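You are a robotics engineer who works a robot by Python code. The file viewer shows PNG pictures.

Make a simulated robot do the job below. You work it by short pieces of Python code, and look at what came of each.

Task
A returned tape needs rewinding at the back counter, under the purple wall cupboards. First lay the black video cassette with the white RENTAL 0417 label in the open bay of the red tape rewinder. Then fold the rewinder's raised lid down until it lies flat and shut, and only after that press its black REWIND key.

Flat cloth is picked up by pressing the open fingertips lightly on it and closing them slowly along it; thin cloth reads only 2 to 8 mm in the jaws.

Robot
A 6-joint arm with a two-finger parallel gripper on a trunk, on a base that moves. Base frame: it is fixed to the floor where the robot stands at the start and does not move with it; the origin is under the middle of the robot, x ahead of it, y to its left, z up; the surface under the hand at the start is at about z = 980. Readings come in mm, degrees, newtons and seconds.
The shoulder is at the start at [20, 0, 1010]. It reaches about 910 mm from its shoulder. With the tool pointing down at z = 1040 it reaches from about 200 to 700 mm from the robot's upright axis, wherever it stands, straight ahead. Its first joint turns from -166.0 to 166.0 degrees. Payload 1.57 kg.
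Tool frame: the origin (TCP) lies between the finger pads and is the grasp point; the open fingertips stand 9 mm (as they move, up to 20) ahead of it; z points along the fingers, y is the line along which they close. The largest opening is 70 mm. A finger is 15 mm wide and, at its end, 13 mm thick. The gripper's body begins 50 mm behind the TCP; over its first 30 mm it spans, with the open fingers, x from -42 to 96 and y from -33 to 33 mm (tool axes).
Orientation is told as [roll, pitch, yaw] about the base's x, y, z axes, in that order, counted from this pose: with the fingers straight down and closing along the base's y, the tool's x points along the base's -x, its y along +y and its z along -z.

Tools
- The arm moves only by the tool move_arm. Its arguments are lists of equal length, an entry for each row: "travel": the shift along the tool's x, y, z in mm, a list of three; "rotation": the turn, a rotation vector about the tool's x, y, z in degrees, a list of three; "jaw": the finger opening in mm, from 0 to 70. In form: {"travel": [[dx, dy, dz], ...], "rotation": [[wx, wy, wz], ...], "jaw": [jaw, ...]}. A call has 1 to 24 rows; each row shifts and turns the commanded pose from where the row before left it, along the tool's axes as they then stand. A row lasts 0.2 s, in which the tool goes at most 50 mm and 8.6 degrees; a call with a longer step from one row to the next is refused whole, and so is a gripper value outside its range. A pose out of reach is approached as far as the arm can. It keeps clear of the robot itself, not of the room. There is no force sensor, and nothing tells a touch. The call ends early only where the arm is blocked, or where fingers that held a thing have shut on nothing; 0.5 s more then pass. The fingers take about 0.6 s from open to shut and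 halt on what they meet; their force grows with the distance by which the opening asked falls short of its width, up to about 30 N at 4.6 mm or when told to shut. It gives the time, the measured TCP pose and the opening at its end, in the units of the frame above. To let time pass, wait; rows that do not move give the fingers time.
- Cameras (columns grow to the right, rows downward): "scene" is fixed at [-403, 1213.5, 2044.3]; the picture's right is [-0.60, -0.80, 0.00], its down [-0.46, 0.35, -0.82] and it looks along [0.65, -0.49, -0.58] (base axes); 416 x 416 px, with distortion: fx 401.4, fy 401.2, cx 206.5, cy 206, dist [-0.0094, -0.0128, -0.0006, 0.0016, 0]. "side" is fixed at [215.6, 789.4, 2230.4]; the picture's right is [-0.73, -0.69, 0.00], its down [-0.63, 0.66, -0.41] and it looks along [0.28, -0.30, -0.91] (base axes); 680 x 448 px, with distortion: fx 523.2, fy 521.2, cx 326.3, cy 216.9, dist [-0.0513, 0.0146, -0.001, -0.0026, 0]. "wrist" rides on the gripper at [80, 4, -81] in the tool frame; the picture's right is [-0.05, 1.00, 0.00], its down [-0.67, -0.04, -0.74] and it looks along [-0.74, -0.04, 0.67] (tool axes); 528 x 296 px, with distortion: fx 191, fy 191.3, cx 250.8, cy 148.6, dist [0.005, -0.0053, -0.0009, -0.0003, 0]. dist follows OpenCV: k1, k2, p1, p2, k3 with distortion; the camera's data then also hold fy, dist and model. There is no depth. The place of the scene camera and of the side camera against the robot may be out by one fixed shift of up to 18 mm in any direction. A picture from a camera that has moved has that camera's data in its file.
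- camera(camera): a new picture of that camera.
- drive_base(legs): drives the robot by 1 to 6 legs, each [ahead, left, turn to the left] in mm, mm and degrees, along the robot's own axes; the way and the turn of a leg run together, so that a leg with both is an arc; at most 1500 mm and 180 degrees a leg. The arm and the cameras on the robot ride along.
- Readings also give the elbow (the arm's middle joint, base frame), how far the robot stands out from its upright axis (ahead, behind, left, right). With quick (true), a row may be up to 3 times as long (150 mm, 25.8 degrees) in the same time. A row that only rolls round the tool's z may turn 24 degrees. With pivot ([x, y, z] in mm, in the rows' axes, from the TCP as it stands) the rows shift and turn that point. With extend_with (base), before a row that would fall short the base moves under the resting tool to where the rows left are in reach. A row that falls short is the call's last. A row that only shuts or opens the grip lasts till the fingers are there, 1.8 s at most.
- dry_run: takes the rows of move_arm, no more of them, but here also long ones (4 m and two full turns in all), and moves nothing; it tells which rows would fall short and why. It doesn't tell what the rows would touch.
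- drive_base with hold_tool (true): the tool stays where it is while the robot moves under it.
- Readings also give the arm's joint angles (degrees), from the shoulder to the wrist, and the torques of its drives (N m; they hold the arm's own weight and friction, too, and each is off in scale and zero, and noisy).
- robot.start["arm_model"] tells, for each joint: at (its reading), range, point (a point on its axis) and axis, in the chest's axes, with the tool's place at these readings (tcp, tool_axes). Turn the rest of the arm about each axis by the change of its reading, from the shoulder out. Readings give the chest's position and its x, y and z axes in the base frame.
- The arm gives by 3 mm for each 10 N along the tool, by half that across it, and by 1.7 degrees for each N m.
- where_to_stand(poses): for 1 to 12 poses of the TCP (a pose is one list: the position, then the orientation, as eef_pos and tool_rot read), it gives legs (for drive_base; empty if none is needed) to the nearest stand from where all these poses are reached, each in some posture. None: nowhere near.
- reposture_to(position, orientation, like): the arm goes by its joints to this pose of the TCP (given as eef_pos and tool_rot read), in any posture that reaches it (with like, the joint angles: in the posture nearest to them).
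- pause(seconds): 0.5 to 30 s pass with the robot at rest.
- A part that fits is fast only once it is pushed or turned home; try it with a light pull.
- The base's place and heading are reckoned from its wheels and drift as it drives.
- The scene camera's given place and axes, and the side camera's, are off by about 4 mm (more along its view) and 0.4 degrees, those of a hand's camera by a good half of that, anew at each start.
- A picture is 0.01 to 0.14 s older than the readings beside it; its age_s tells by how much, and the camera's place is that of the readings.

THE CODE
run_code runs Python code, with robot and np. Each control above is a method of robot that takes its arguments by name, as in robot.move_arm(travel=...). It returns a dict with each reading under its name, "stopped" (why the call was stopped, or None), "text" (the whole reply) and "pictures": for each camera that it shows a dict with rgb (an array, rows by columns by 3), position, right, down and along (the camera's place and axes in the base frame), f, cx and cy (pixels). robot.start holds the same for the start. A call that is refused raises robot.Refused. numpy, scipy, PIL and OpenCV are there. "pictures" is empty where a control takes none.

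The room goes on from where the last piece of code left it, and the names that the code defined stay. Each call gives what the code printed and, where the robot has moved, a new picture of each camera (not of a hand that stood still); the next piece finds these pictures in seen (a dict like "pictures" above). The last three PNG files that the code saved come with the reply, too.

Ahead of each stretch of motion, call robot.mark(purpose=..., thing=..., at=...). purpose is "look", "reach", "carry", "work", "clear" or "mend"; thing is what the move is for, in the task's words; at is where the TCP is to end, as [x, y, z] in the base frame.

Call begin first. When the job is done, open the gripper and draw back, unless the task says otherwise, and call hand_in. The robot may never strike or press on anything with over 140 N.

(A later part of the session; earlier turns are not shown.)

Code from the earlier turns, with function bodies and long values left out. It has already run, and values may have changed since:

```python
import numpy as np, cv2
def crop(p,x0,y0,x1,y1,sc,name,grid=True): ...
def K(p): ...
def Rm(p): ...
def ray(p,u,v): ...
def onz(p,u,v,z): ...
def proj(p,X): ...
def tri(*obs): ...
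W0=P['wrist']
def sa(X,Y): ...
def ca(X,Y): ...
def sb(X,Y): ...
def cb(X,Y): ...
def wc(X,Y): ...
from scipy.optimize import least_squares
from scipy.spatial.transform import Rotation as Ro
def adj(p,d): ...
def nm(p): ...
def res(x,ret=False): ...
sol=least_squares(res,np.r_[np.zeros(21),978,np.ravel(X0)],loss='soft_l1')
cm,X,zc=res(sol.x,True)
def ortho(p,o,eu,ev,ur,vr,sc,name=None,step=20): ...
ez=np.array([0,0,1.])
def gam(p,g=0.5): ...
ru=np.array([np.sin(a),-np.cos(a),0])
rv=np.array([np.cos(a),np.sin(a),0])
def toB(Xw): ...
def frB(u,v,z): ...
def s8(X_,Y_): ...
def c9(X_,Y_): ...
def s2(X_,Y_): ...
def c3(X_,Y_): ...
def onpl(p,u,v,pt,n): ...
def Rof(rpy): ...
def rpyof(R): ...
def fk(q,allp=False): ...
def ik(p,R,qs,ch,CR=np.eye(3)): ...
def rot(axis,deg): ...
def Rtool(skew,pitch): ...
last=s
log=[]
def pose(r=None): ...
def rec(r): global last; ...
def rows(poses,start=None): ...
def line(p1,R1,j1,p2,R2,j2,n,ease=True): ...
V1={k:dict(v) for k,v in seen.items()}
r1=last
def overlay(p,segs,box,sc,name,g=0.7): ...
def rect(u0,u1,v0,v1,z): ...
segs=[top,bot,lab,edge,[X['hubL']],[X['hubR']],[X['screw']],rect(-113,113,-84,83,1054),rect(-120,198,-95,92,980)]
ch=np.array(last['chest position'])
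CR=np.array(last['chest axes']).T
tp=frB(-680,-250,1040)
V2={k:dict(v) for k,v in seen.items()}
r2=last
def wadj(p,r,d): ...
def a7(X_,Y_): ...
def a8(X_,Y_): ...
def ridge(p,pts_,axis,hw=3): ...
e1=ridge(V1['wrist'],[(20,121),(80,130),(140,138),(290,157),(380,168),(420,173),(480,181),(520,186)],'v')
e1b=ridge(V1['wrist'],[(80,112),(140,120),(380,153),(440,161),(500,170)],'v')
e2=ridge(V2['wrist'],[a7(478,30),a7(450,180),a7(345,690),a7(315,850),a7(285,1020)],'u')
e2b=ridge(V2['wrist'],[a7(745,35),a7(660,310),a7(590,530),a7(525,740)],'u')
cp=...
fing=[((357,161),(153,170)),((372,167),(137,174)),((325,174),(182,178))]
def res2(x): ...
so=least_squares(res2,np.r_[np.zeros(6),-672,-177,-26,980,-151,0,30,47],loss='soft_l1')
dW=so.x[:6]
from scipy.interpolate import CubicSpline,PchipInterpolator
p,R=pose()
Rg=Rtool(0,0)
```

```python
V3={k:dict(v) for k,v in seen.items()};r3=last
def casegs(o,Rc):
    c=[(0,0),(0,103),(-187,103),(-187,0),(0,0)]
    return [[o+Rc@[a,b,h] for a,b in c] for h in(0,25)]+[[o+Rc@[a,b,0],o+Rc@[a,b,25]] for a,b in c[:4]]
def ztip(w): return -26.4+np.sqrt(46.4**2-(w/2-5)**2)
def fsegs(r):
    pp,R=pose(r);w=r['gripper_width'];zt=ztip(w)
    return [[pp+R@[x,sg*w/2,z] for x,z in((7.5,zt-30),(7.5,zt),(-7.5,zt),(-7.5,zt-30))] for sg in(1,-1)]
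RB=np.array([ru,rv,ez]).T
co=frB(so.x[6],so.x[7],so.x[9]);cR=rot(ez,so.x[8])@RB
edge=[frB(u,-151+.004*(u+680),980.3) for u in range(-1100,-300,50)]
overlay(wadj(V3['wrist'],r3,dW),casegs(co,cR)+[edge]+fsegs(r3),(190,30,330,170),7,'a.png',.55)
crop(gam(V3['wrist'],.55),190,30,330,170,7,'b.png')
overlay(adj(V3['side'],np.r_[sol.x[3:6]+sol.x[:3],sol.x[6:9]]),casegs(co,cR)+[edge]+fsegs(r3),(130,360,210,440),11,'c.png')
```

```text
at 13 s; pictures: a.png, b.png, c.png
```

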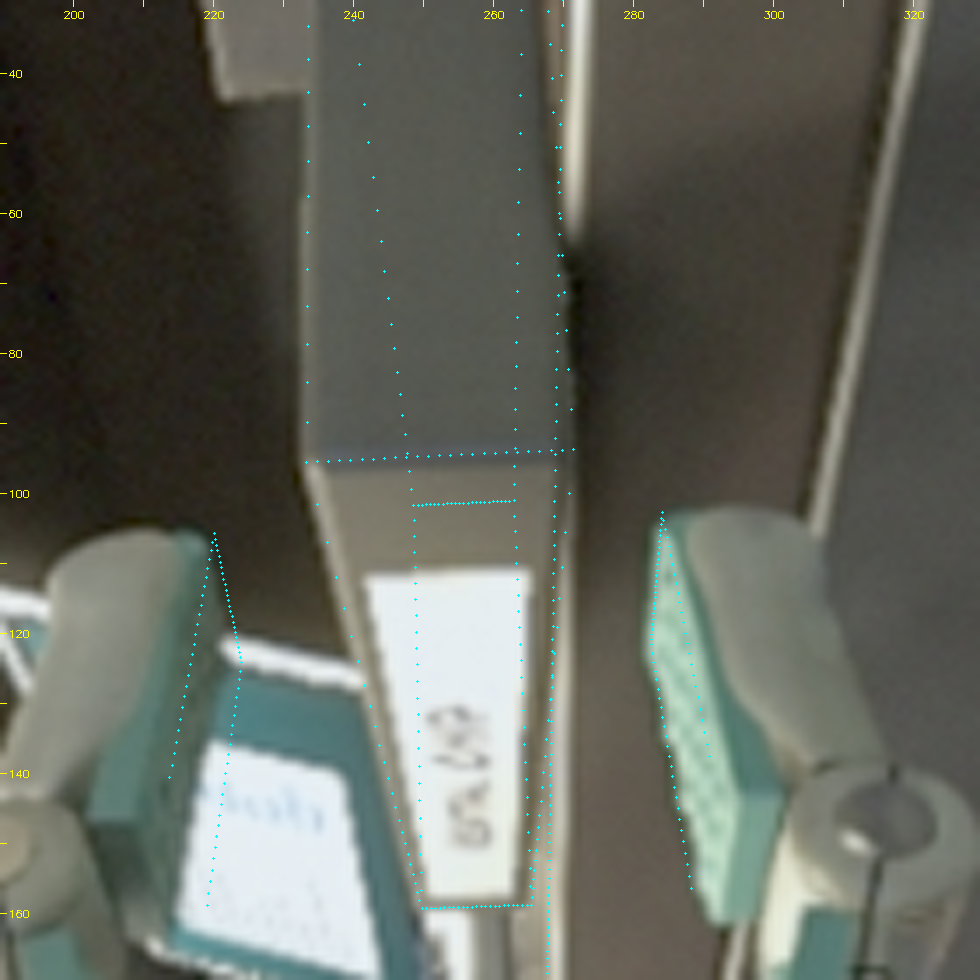

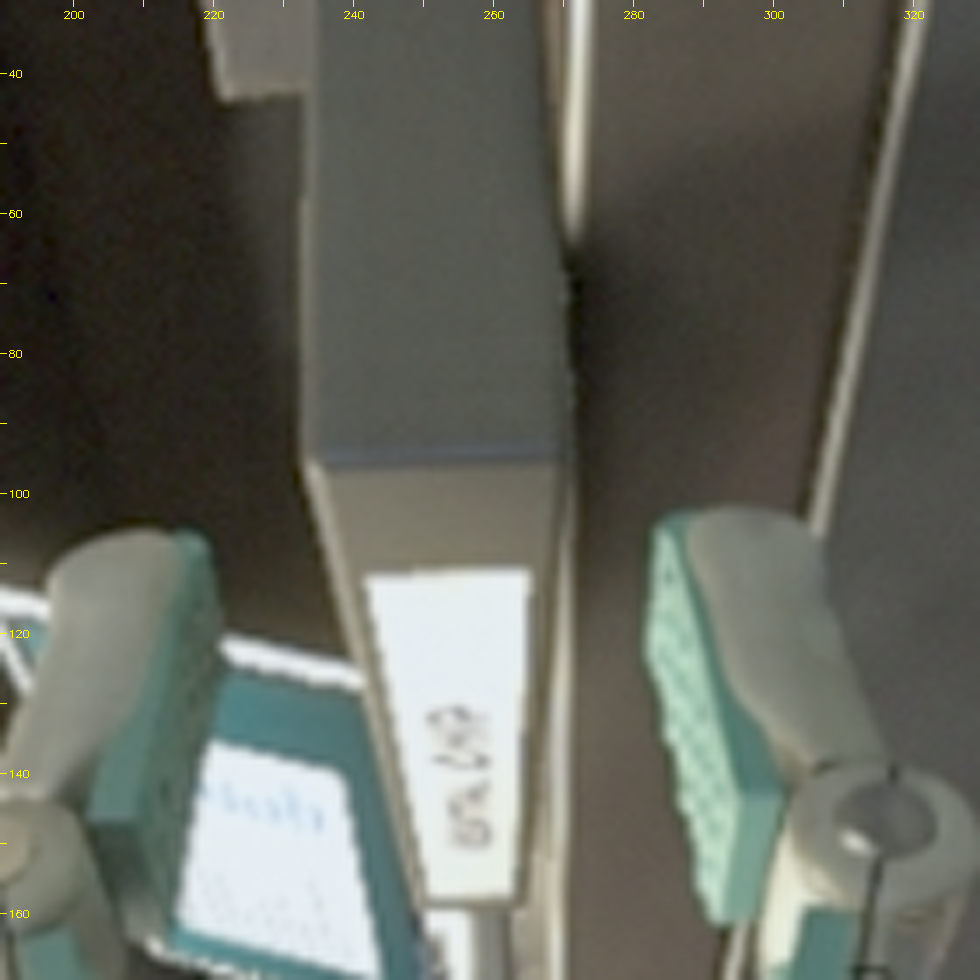

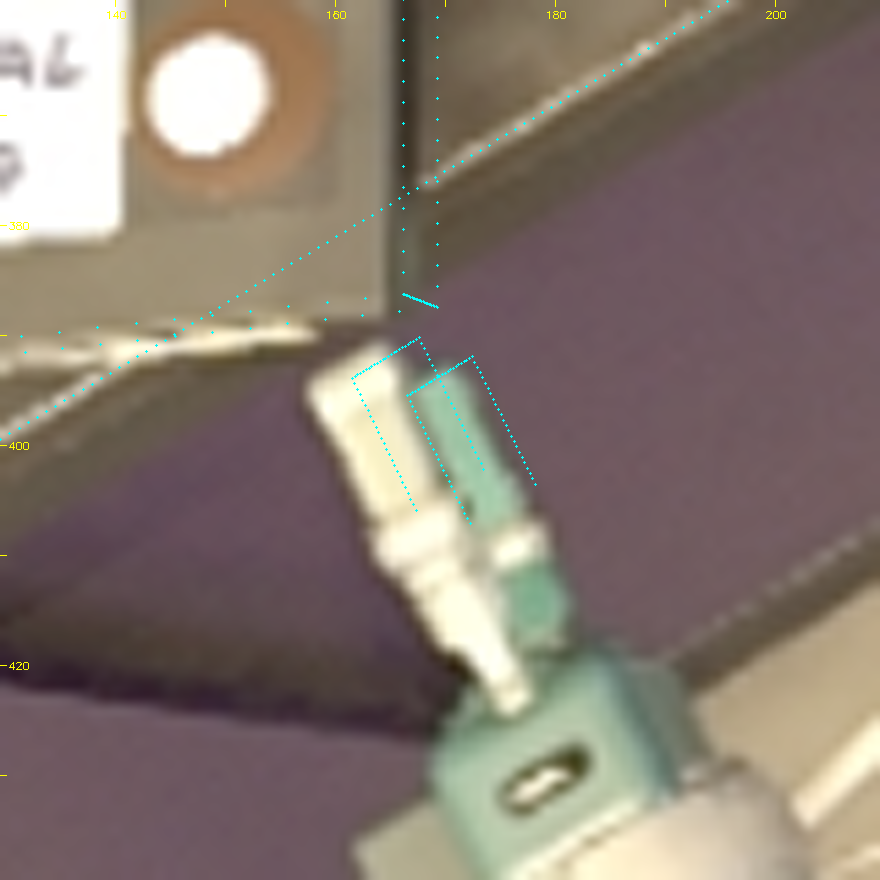

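```python
p,R=pose();pg=frB(-675,-172.5,992.8)
r=rec(robot.move_arm(**rows(line(p,R,40,pg,Rg,40,4)+[(pg,Rg,30),(pg,Rg,0)])))
```

```text
t 14.8 stopped None B [-675.6 -172.7  993. ] rot [-89.7, 0.0, 75.6] w 24.7 q [-55.9, 45.0, 0.0, 93.6, 75.2, -77.0, -129.6] tq [1.84, -22.84, -0.22, -7.5, -1.1, -1.4, -0.15]
at 15 s; pictures: scene, wrist, side
```

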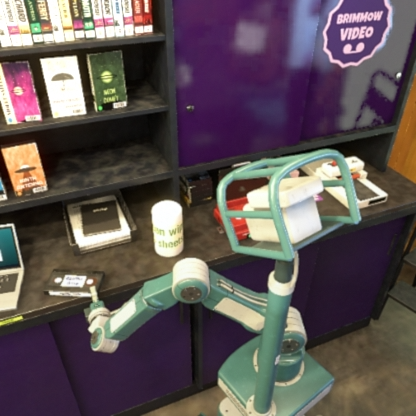

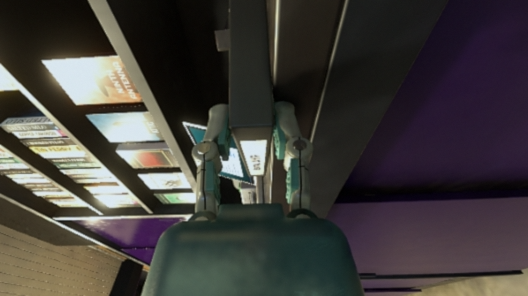

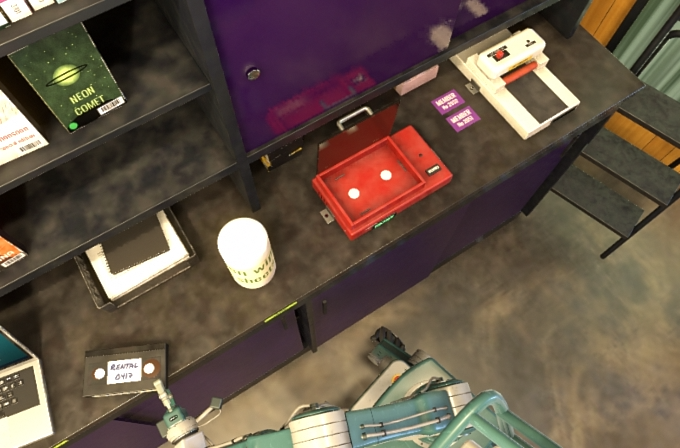

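```python
V4={k:dict(v) for k,v in seen.items()};r4=last
pp,R=pose(r4);cot=R.T@(co-pp);cRt=R.T@cR;print(cot)
robot.mark(purpose='carry',thing='black video cassette RENTAL 0417',at=frB(84,-25,1078).tolist())
r=rec(robot.move_arm(**rows([(frB(-675,-173.5,997),Rg,0),(frB(-675,-174,1006),Rg,0),(frB(-674,-174,1019),Rg,0),(frB(-673,-174,1030),Rg,0)])))
def sideadj(p): return adj(p,np.r_[sol.x[3:6]+sol.x[:3],sol.x[6:9]])
def sceneadj(p): return adj(p,np.r_[sol.x[9:12]+sol.x[:3],sol.x[12:15]])
def held(r):
    pp,R=pose(r);return casegs(pp+R@cot,R@cRt)
overlay(wadj(V4['wrist'],r4,dW),held(r4)+fsegs(r4),(170,0,340,190),5,'a.png',.55)
print(r['pictures'].keys())
pw=robot.camera(camera='wrist')['pictures']['wrist']
overlay(wadj(pw,r,dW),held(r)+fsegs(r),(170,0,340,190),5,'b.png',.55)
ps_=robot.camera(camera='side')['pictures']['side']
overlay(sideadj(ps_),held(r)+fsegs(r),(70,330,210,440),7,'c.png')
```

```text
[ 8.1 12.7 -2.3]
t 16.1 stopped None B [-672.2 -171.8 1029.8] rot [-90.1, 0.1, 75.7] w 24.7 q [-55.7, 40.9, 0.0, 94.3, 75.6, -76.3, -132.9] tq [0.62, -22.17, -0.12, -8.18, -1.26, -1.43, 0.01]
dict_keys([])
at 16 s; pictures: scene, wrist, side, a.png, b.png, c.png
```

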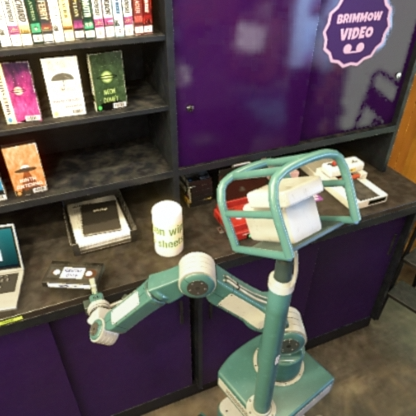

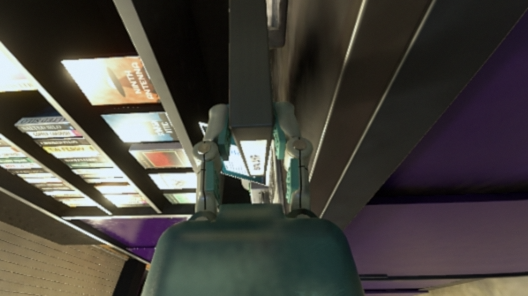

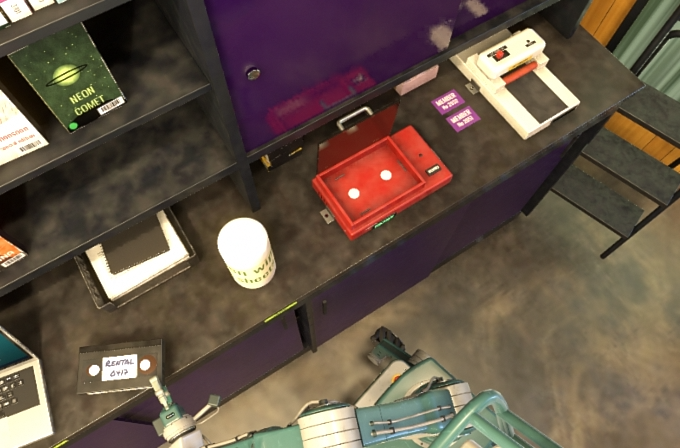

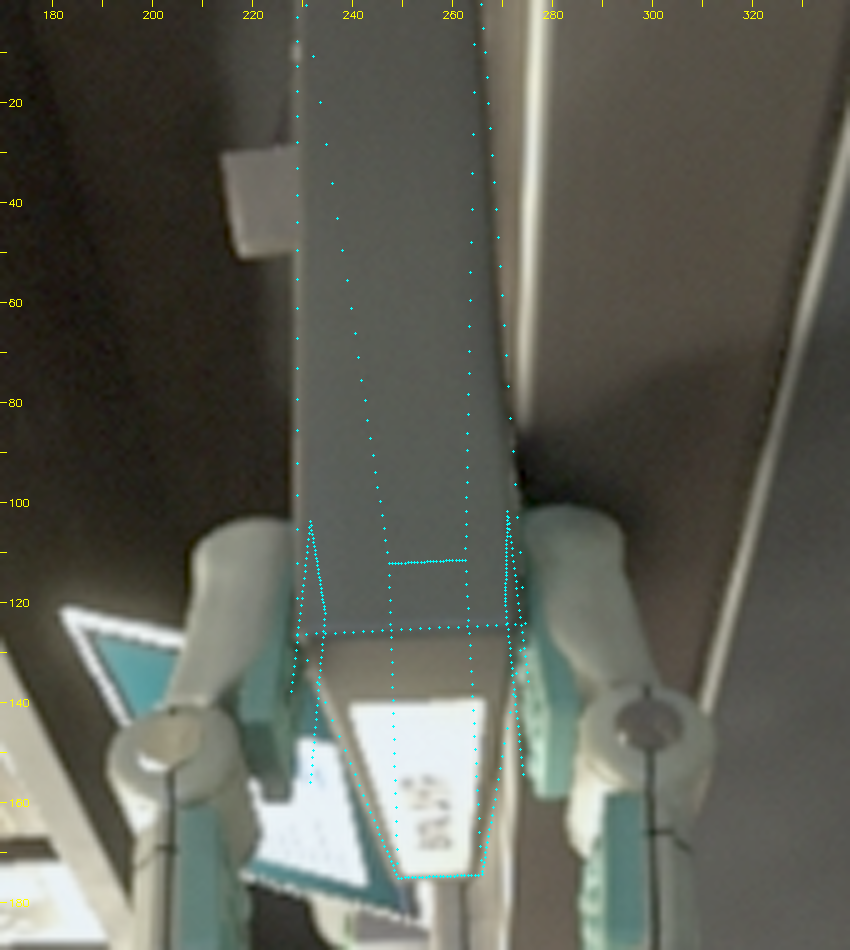

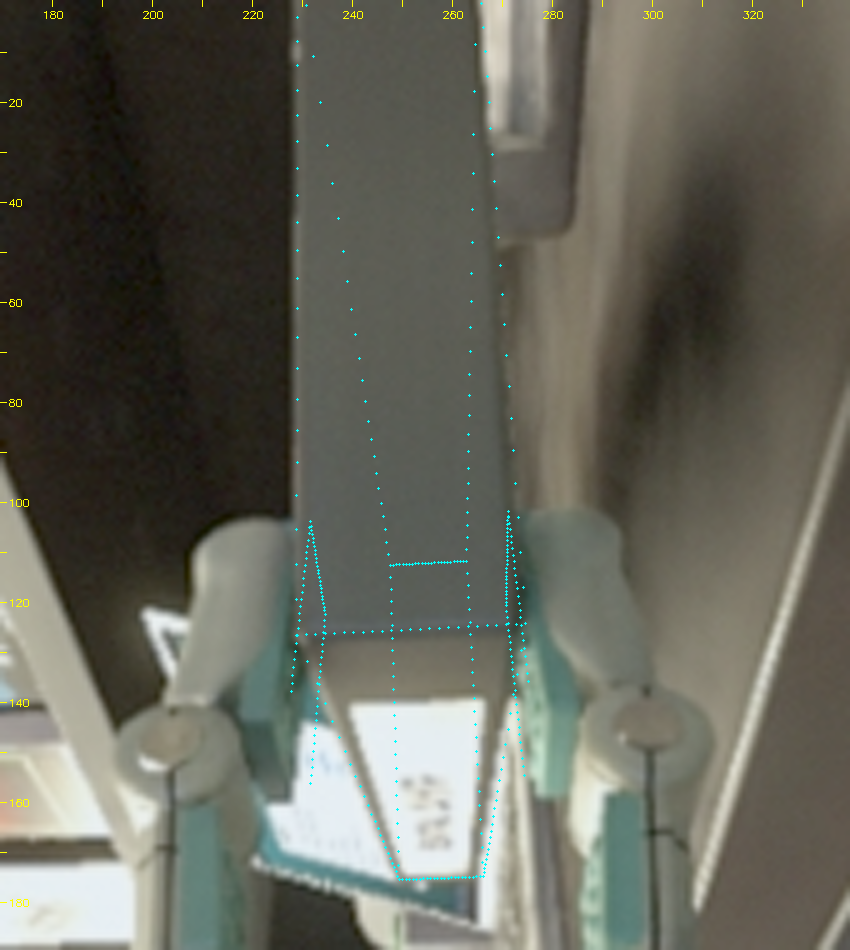

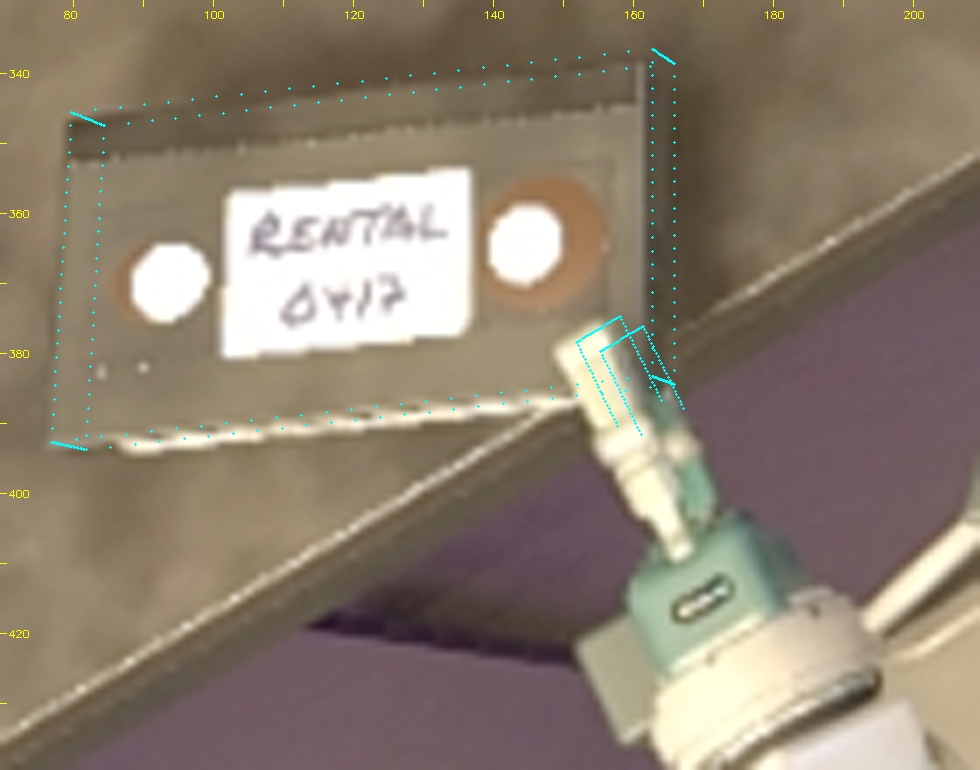

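```python
SK=25.6
def spline(wps,n,wts=(1,1,1,3,3),ease=.75):
    wps=np.array(wps,float);d=np.r_[0,np.cumsum(np.linalg.norm(np.diff(wps[:,:5],axis=0)*wts,axis=1))]
    f=PchipInterpolator(d,wps);t=np.arange(1,n+1)/n;t=(1-ease)*t+ease*(3*t*t-2*t**3)
    return f(t*d[-1])
def toposes(a): return [(frB(*w[:3]),Rtool(w[3],w[4]),w[5]) for w in a]
b=toB(last['eef_pos'])
wp=[[*b,0,0,0],[-640,-160,1110,3,0,0],[-545,-125,1212,12,0,0],[-420,-100,1243,20,0,0],[-280,-90,1246,SK,0,0],[-130,-90,1236,SK,1,0],[5,-85,1192,SK,11,0],[83,-62,1128,SK,22,0]]
pa=spline(wp,24,ease=.6);ps=toposes(pa)
cpts=np.array([[a,b_,h] for a in np.linspace(-187,0,12) for b_ in np.linspace(0,103,7) for h in(0,25)])
q=np.array(last['joint angles'])
for (p,R,j),w in zip(ps,pa):
    q,e=ik(p,R,q,ch,CR);Q=toB(p+R@cot+cpts@(R@cRt).T)
    dj=np.hypot(np.clip(np.hypot(Q[:,0]+364,Q[:,1]+25)-60,0,None),np.clip(Q[:,2]-1180,0,None)).min()
    dl=np.linalg.norm(np.c_[np.clip(abs(Q[:,0])-115,0,None),np.clip(62-Q[:,1],0,None),np.clip(Q[:,2]-1228,0,None)],axis=1).min()
    print(w[:5],q,'jar',round(dj),'lid',round(dl),'vmax',round(Q[:,1].max()),'zmin',round(Q[:,2].min()))
print(robot.dry_run(**rows(ps))['text'])
```

```text
[-667.1 -170.  1047.5    0.5    0. ] [ -55.3   39.     0.    94.6   75.5  -75.3 -134.5] jar 197 lid 520 vmax 0 zmin 1035
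[-659.2 -167.1 1069.6    1.2    0. ] [ -54.6   35.9    0.    96.2   74.9  -73.9 -135.8] jar 190 lid 512 vmax 2 zmin 1057
[-648.2 -163.  1094.6    2.2    0. ] [ -53.7   32.     0.    98.2   74.   -72.  -137.3] jar 179 lid 502 vmax 4 zmin 1082
[-633.4 -157.5 1121.2    3.6    0. ] [ -52.2   27.7    0.   100.6   72.7  -69.3 -138.6] jar 166 lid 488 vmax 6 zmin 1108
[-613.1 -149.3 1150.9    5.7    0. ] [ -50.    22.4    0.   103.5   70.6  -65.4 -139.8] jar 148 lid 469 vmax 10 zmin 1138
[-587.2 -139.  1181.1    8.3    0. ] [ -46.9   16.6    0.   106.7   67.7  -60.1 -140.7] jar 125 lid 445 vmax 14 zmin 1168
[-556.3 -128.3 1206.    11.1    0. ] [ -42.9   10.8    0.   110.3   63.9  -53.9 -140.3] jar 99 lid 417 vmax 18 zmin 1193
[-520.2 -118.6 1222.    13.9    0. ] [ -38.1    5.3    0.   114.5   58.3  -47.5 -137.6] jar 73 lid 384 vmax 20 zmin 1209
[-476.3 -108.8 1234.9   16.8    0. ] [ -31.5   -0.4    0.   118.8   49.7  -40.  -132.1] jar 52 lid 344 vmax 22 zmin 1222
[-428.8 -101.  1242.5   19.6    0. ] [ -23.6   -5.5    0.   122.9   36.2  -32.8 -121.6] jar 50 lid 301 vmax 22 zmin 1230
[-381.2  -96.  1244.4   22.1    0. ] [ -14.7   -9.4    0.   126.5   15.7  -27.9 -103.9] jar 52 lid 257 vmax 19 zmin 1232
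[-332.1  -91.8 1245.6   24.5    0. ] [ -4.5 -12.2   0.  128.8 -11.8 -27.1 -79.5] jar 53 lid 213 vmax 16 zmin 1233
[-282.9  -90.  1246.    25.6    0. ] [  5.7 -13.8   0.  130.1 -34.  -30.8 -59.9] jar 53 lid 167 vmax 14 zmin 1233
[-233.8  -90.  1244.8   25.6    0.1] [ 15.5 -14.3   0.  130.7 -48.4 -36.6 -47.9] jar 52 lid 120 vmax 14 zmin 1232
[-185.5  -90.  1241.6   25.6    0.4] [ 25.1 -13.4   0.  130.3 -58.6 -43.6 -40.3] jar 49 lid 78 vmax 14 zmin 1229
[-139.6  -90.  1237.1   25.6    0.9] [ 33.7 -11.2   0.  128.9 -65.7 -50.5 -35.8] jar 44 lid 50 vmax 14 zmin 1223
[ -96.3  -89.7 1230.    25.6    2.2] [ 41.1  -8.2   0.  126.7 -71.6 -56.2 -32.5] jar 46 lid 48 vmax 15 zmin 1214
[ -55.5  -88.5 1218.    25.6    5.1] [ 47.1  -4.6   0.  123.7 -77.6 -60.1 -28.9] jar 73 lid 45 vmax 17 zmin 1197
[ -19.4  -86.7 1203.6   25.6    8.5] [ 51.7  -0.8   0.  120.3 -83.1 -62.7 -25.7] jar 106 lid 44 vmax 18 zmin 1176
[  10.7  -84.5 1189.    25.6   11.6] [ 54.9   2.9   0.  117.1 -87.5 -64.4 -23.3] jar 136 lid 42 vmax 20 zmin 1156
[  35.5  -79.7 1172.8   25.6   14.6] [ 57.    6.5   0.  114.  -91.  -65.1 -21.4] jar 161 lid 38 vmax 24 zmin 1135
[  55.7  -73.4 1156.    25.6   17.4] [ 58.2  10.    0.  111.1 -94.  -65.2 -19.7] jar 181 lid 32 vmax 30 zmin 1113
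[  71.4  -67.1 1140.6   25.6   20. ] [ 58.9  13.    0.  108.5 -96.5 -65.1 -18.2] jar 197 lid 27 vmax 35 zmin 1093
[  83.   -62.  1128.    25.6   22. ] [ 59.3  15.4   0.  106.4 -98.5 -64.8 -16.8] jar 208 lid 22 vmax 40 zmin 1078
every row is in reach
at 16 s; pictures: scene, wrist, side
```

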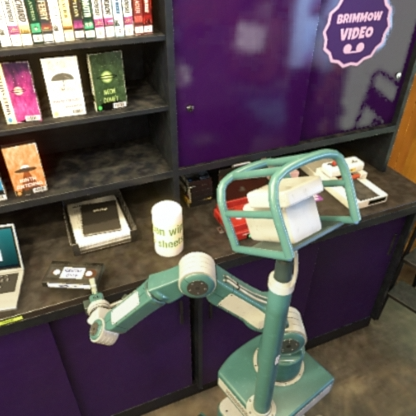

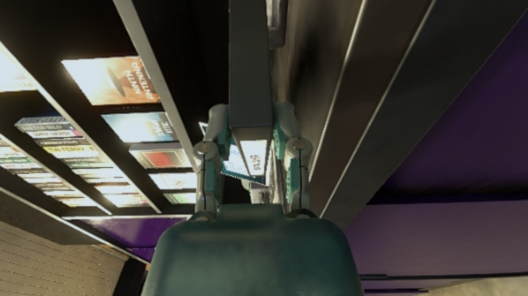

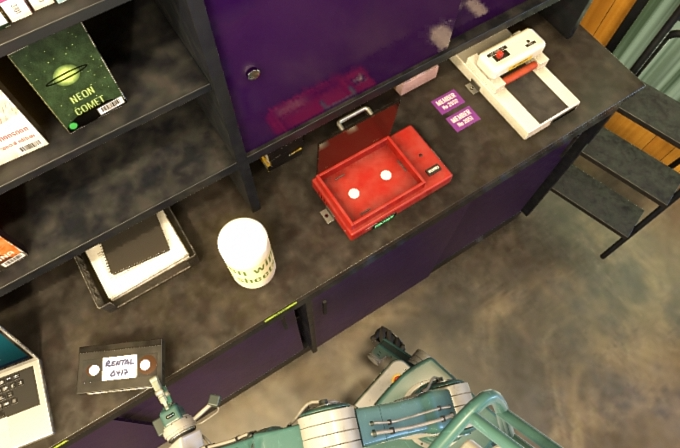

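```python
def spline2(wps,n,ramp=3,wts=(1,1,1,3,3)):
    wps=np.array(wps,float);d=np.r_[0,np.cumsum(np.linalg.norm(np.diff(wps[:,:5],axis=0)*wts,axis=1))]
    i=np.arange(n);v=np.minimum(1,np.minimum(i+1,n-i)/(ramp+1));t=np.cumsum(v)/v.sum()
    return PchipInterpolator(d,wps)(np.clip(t,0,1)*d[-1])
wp=[[*b,0,0,0],[-640,-160,1110,3,0,0],[-545,-125,1212,12,0,0],[-420,-100,1240,20,0,0],[-280,-90,1242,SK,0,0],[-130,-90,1234,SK,1,0],[20,-85,1188,SK,11,0]]
ps=toposes(spline2(wp,24));rw=rows(ps);print(np.linalg.norm(rw['travel'],axis=1))
r=rec(robot.move_arm(**rw))
```

```text
[10.1 20.  29.3 37.4 39.8 40.9 38.2 34.8 38.3 40.  38.9 38.3 38.8 38.9
 38.9 39.2 39.3 38.8 38.  38.1 38.5 29.1 19.4  9.7]
t 21.9 stopped None B [  18.   -87.  1183.8] rot [-80.4, -4.9, 100.6] w 24.7 q [56.1, 3.5, 0.0, 117.5, -86.6, -65.6, -24.9] tq [0.23, -12.61, -0.08, -9.02, 1.58, -0.93, -0.06]
at 22 s; pictures: scene, wrist, side
```

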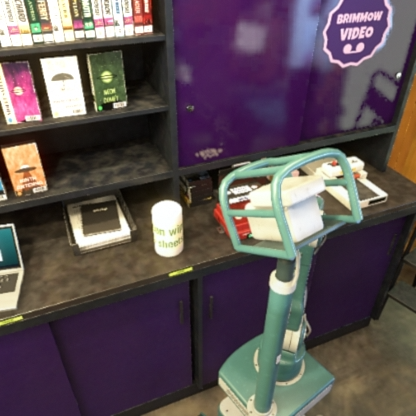

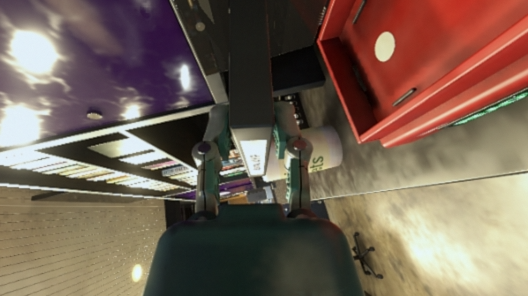

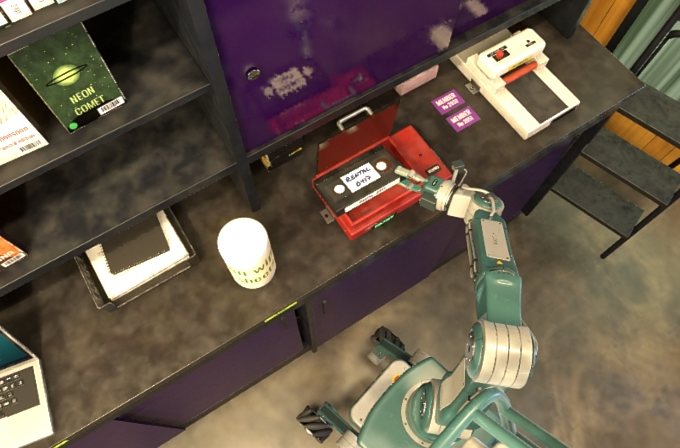

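```python
V5={k:dict(v) for k,v in seen.items()};r5=last
bay=[rect(-113,113,-84,83,1054),rect(-105,105,-76,75,1054),rect(-105,105,-76,75,1023),[X['spL']],[X['spR']],[frB(u,-151,980) for u in range(-700,400,100)]]
lid=[[frB(-113,80,1057),frB(-113,66,1223),frB(113,66,1223),frB(113,80,1057)]]
W5=wadj(V5['wrist'],r5,dW)
overlay(W5,bay+lid+held(r5),(160,0,528,200),3,'a.png',.55)
crop(gam(W5,.55),305,0,465,155,7,'b.png')
overlay(sideadj(V5['side']),held(r5)+fsegs(r5),(300,130,460,245),6,'c.png')
```

```text
at 22 s; pictures: a.png, b.png, c.png
```

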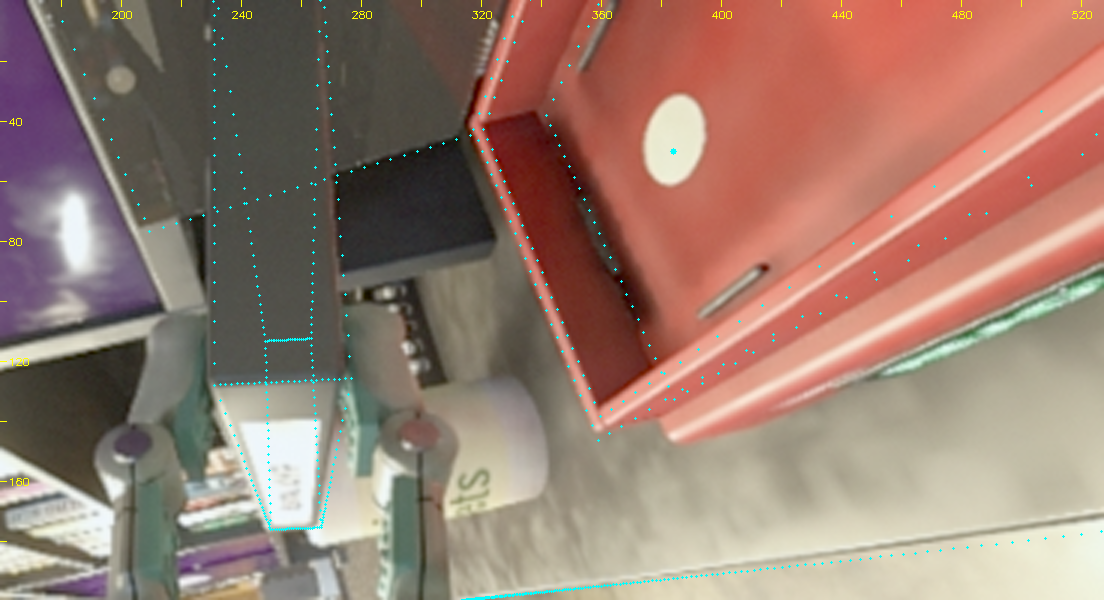

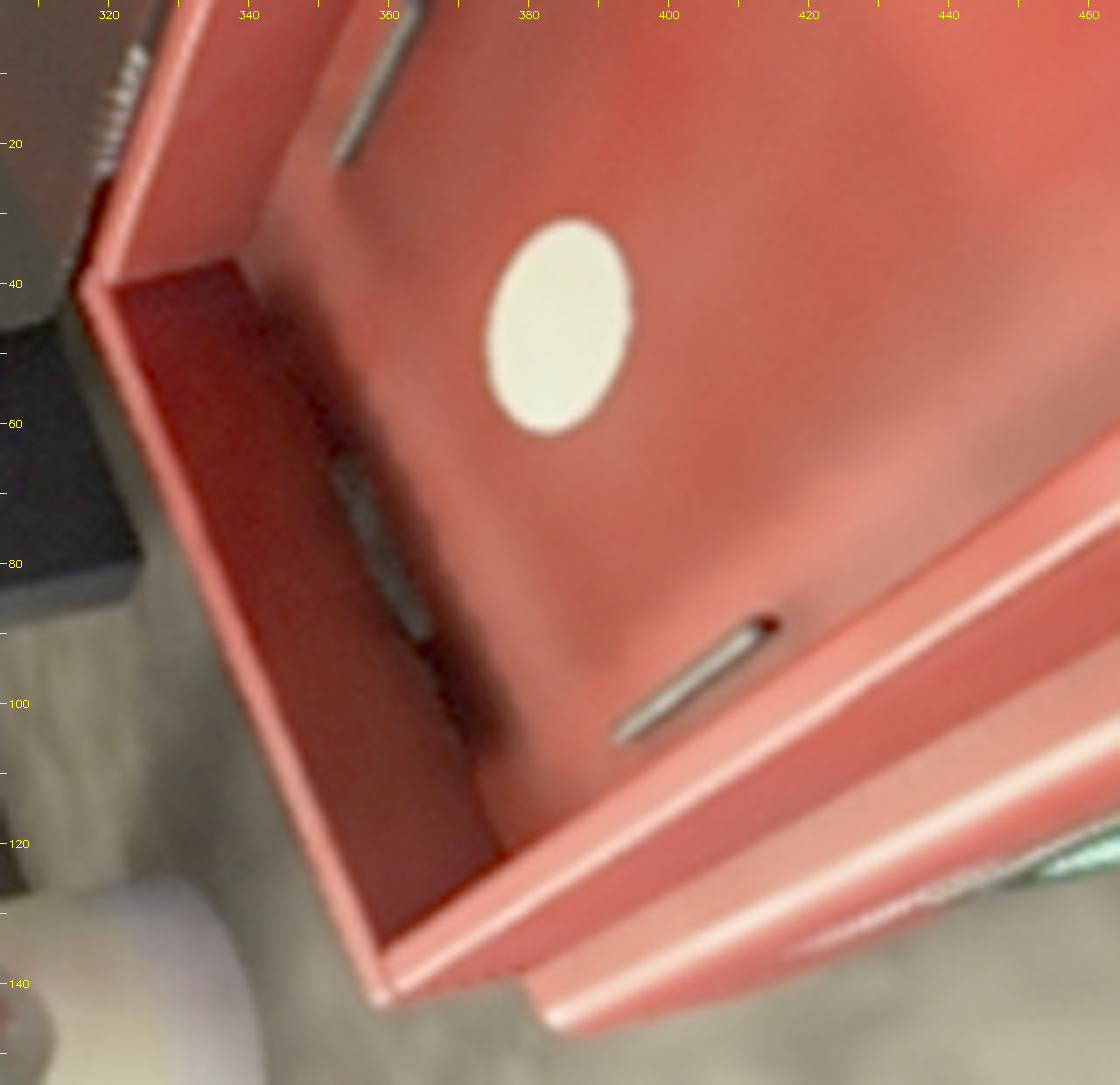

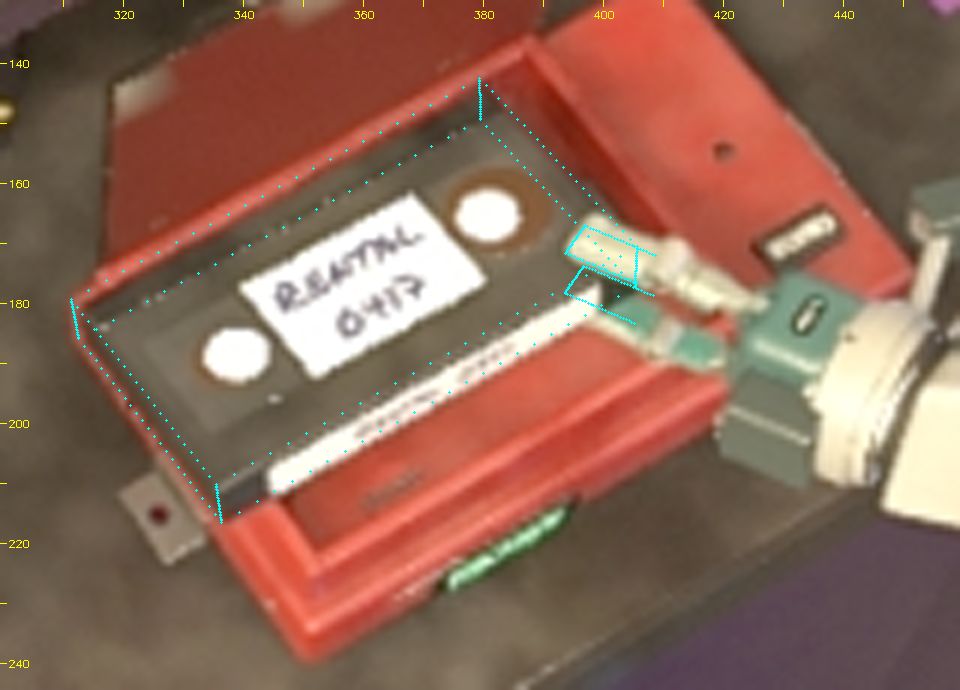

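```python
def comp(c,m,t):
    # commanded c, measured start m, target t -> new commanded
    return c[0]+c[1]@m[1].T@(t[0]-m[0]), c[1]@m[1].T@t[1]
def dif(a,b_): return RB.T@(a[0]-b_[0]),np.round(np.degrees(RB.T@Ro.from_matrix(a[1]@b_[1].T).as_rotvec()),2).tolist()
cmd=(tp,Rtool(0,0));print(dif(pose(log[2]),cmd))
tg=[(frB(-675,-203,992.8),Rg),(pg,Rg),(frB(-673,-174,1030),Rg),ps[-1][:2]]
for i,t in enumerate(tg):
    cmd=comp(cmd,pose(log[2+i]),t);print('meas-cmd',dif(pose(log[3+i]),cmd),'meas-target',dif(pose(log[3+i]),t))
def b7(X_,Y_): return (305+X_/7-.5,Y_/7-.5)
for k,(uv,z) in {'sp':(b7(559,327),1023),'rimBLin':(b7(112,288),1054),'rimFLin':(b7(380,945),1054),'floorBL':(b7(237,258),1023),'ribF_l':(b7(618,738),1026),'ribF_r':(b7(760,625),1026),'ribB_l':(b7(340,163),1026),'ribL1':(b7(340,458),1026),'ribL2':(b7(420,640),1026)}.items():
    print(k,toB(onz(W5,*uv,z)),toB(onz(W5,*uv,z+3)))
```

```text
(array([ 0.9,  0.5, -0.4]), [-0.2, -0.1, 0.1])
meas-cmd (array([ 1.5, -0.7, -0.4]), [-0.1, -0.2, -0.0]) meas-target (array([ 0.5, -1. ,  0.2]), [0.1, -0.1, -0.1])
meas-cmd (array([ 0.9, -0.9, -0.2]), [-0.4, -0.2, 0.0]) meas-target (array([-0.6, -0.2,  0.2]), [-0.3, 0.0, -0.0])
meas-cmd (array([ 1.6,  1.5, -0.4]), [-0.3, -0.3, 0.1]) meas-target (array([ 0.8,  2.2, -0.2]), [0.1, -0.1, 0.1])
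meas-cmd (array([-1.4,  1.5, -1.4]), [-0.06, -0.0, -0.12]) meas-target (array([-2. , -2. , -4.2]), [0.24, 0.3, -0.22])
sp [ -50.7    4.4 1023. ] [ -47.5    2.  1026. ]
rimBLin [-103.8   77.2 1054. ] [ -98.7   72.7 1057. ]
rimFLin [-103.6  -71.3 1054. ] [ -98.5  -72.6 1057. ]
floorBL [-109.8   83.2 1023. ] [-105.6   79.3 1026. ]
ribF_l [ -71.2  -55.4 1026. ] [ -67.6  -56.8 1029. ]
ribF_r [ -41.6  -55.  1026. ] [ -38.6  -56.3 1029. ]
ribB_l [ -70.9   63.5 1026. ] [ -67.3   60.  1029. ]
ribL1 [-102.    24.8 1026. ] [ -97.8   22.  1029. ]
ribL2 [-102.4  -16.6 1026. ] [ -98.2  -18.6 1029. ]
at 22 s; pictures: none, as the robot has not moved
```

```python
def go(ps):
    global cmd
    r=rec(robot.move_arm(**rows(ps,cmd)));cmd=ps[-1][:2];print('meas-cmd',dif(pose(),cmd));return r
def params(c):
    R=RB.T@c[1];z=R[:,2];return [*toB(c[0]),np.degrees(np.arcsin(-z[0])),np.degrees(np.arctan2(-z[2],z[1]))]
print(params(cmd))
r=go(toposes(spline2([[*params(cmd),0],[62,-73,1150,SK,18,0],[82,-58,1113,SK,24,0]],6,ramp=2)))
```

```text
[np.float64(19.40652927480575), np.float64(-88.53228288877625), np.float64(1185.2105197651072), np.float64(25.558187690924687), np.float64(10.54988670432391)]
t 23.6 stopped None B [  82.   -56.8 1112. ] rot [-68.1, -10.0, 99.2] w 24.7 q [58.7, 16.6, 0.0, 106.3, -99.5, -63.5, -16.4] tq [-0.07, -16.51, -0.23, -8.52, 1.54, -0.7, 0.0]
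meas-cmd (array([-0. ,  1.2, -1. ]), [0.03, -0.12, -0.03])
at 24 s; pictures: scene, wrist, side
```

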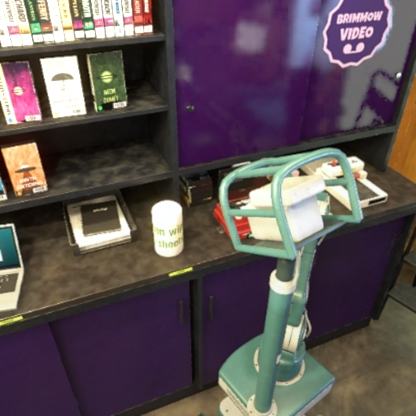

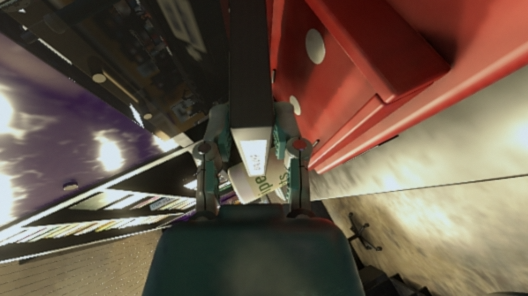

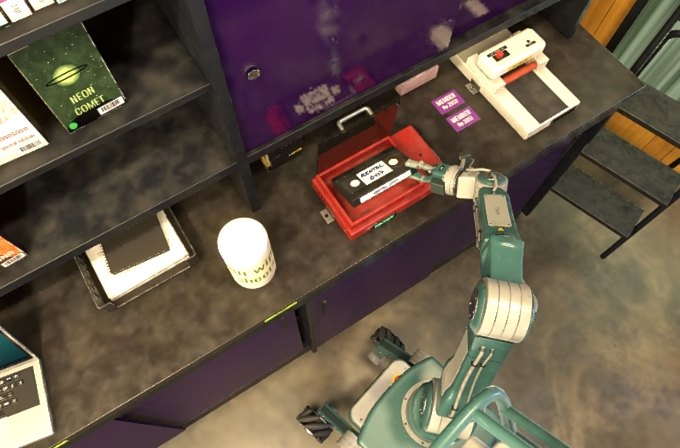

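```python
V6={k:dict(v) for k,v in seen.items()};r6=last
W6=wadj(V6['wrist'],r6,dW)
overlay(W6,bay+lid+held(r6),(100,0,440,230),3,'a.png',.55)
crop(gam(W6,.55),255,0,415,200,6,'b.png')
overlay(sideadj(V6['side']),held(r6)+fsegs(r6),(300,130,460,245),6,'c.png')
```

```text
at 24 s; pictures: a.png, b.png, c.png
```

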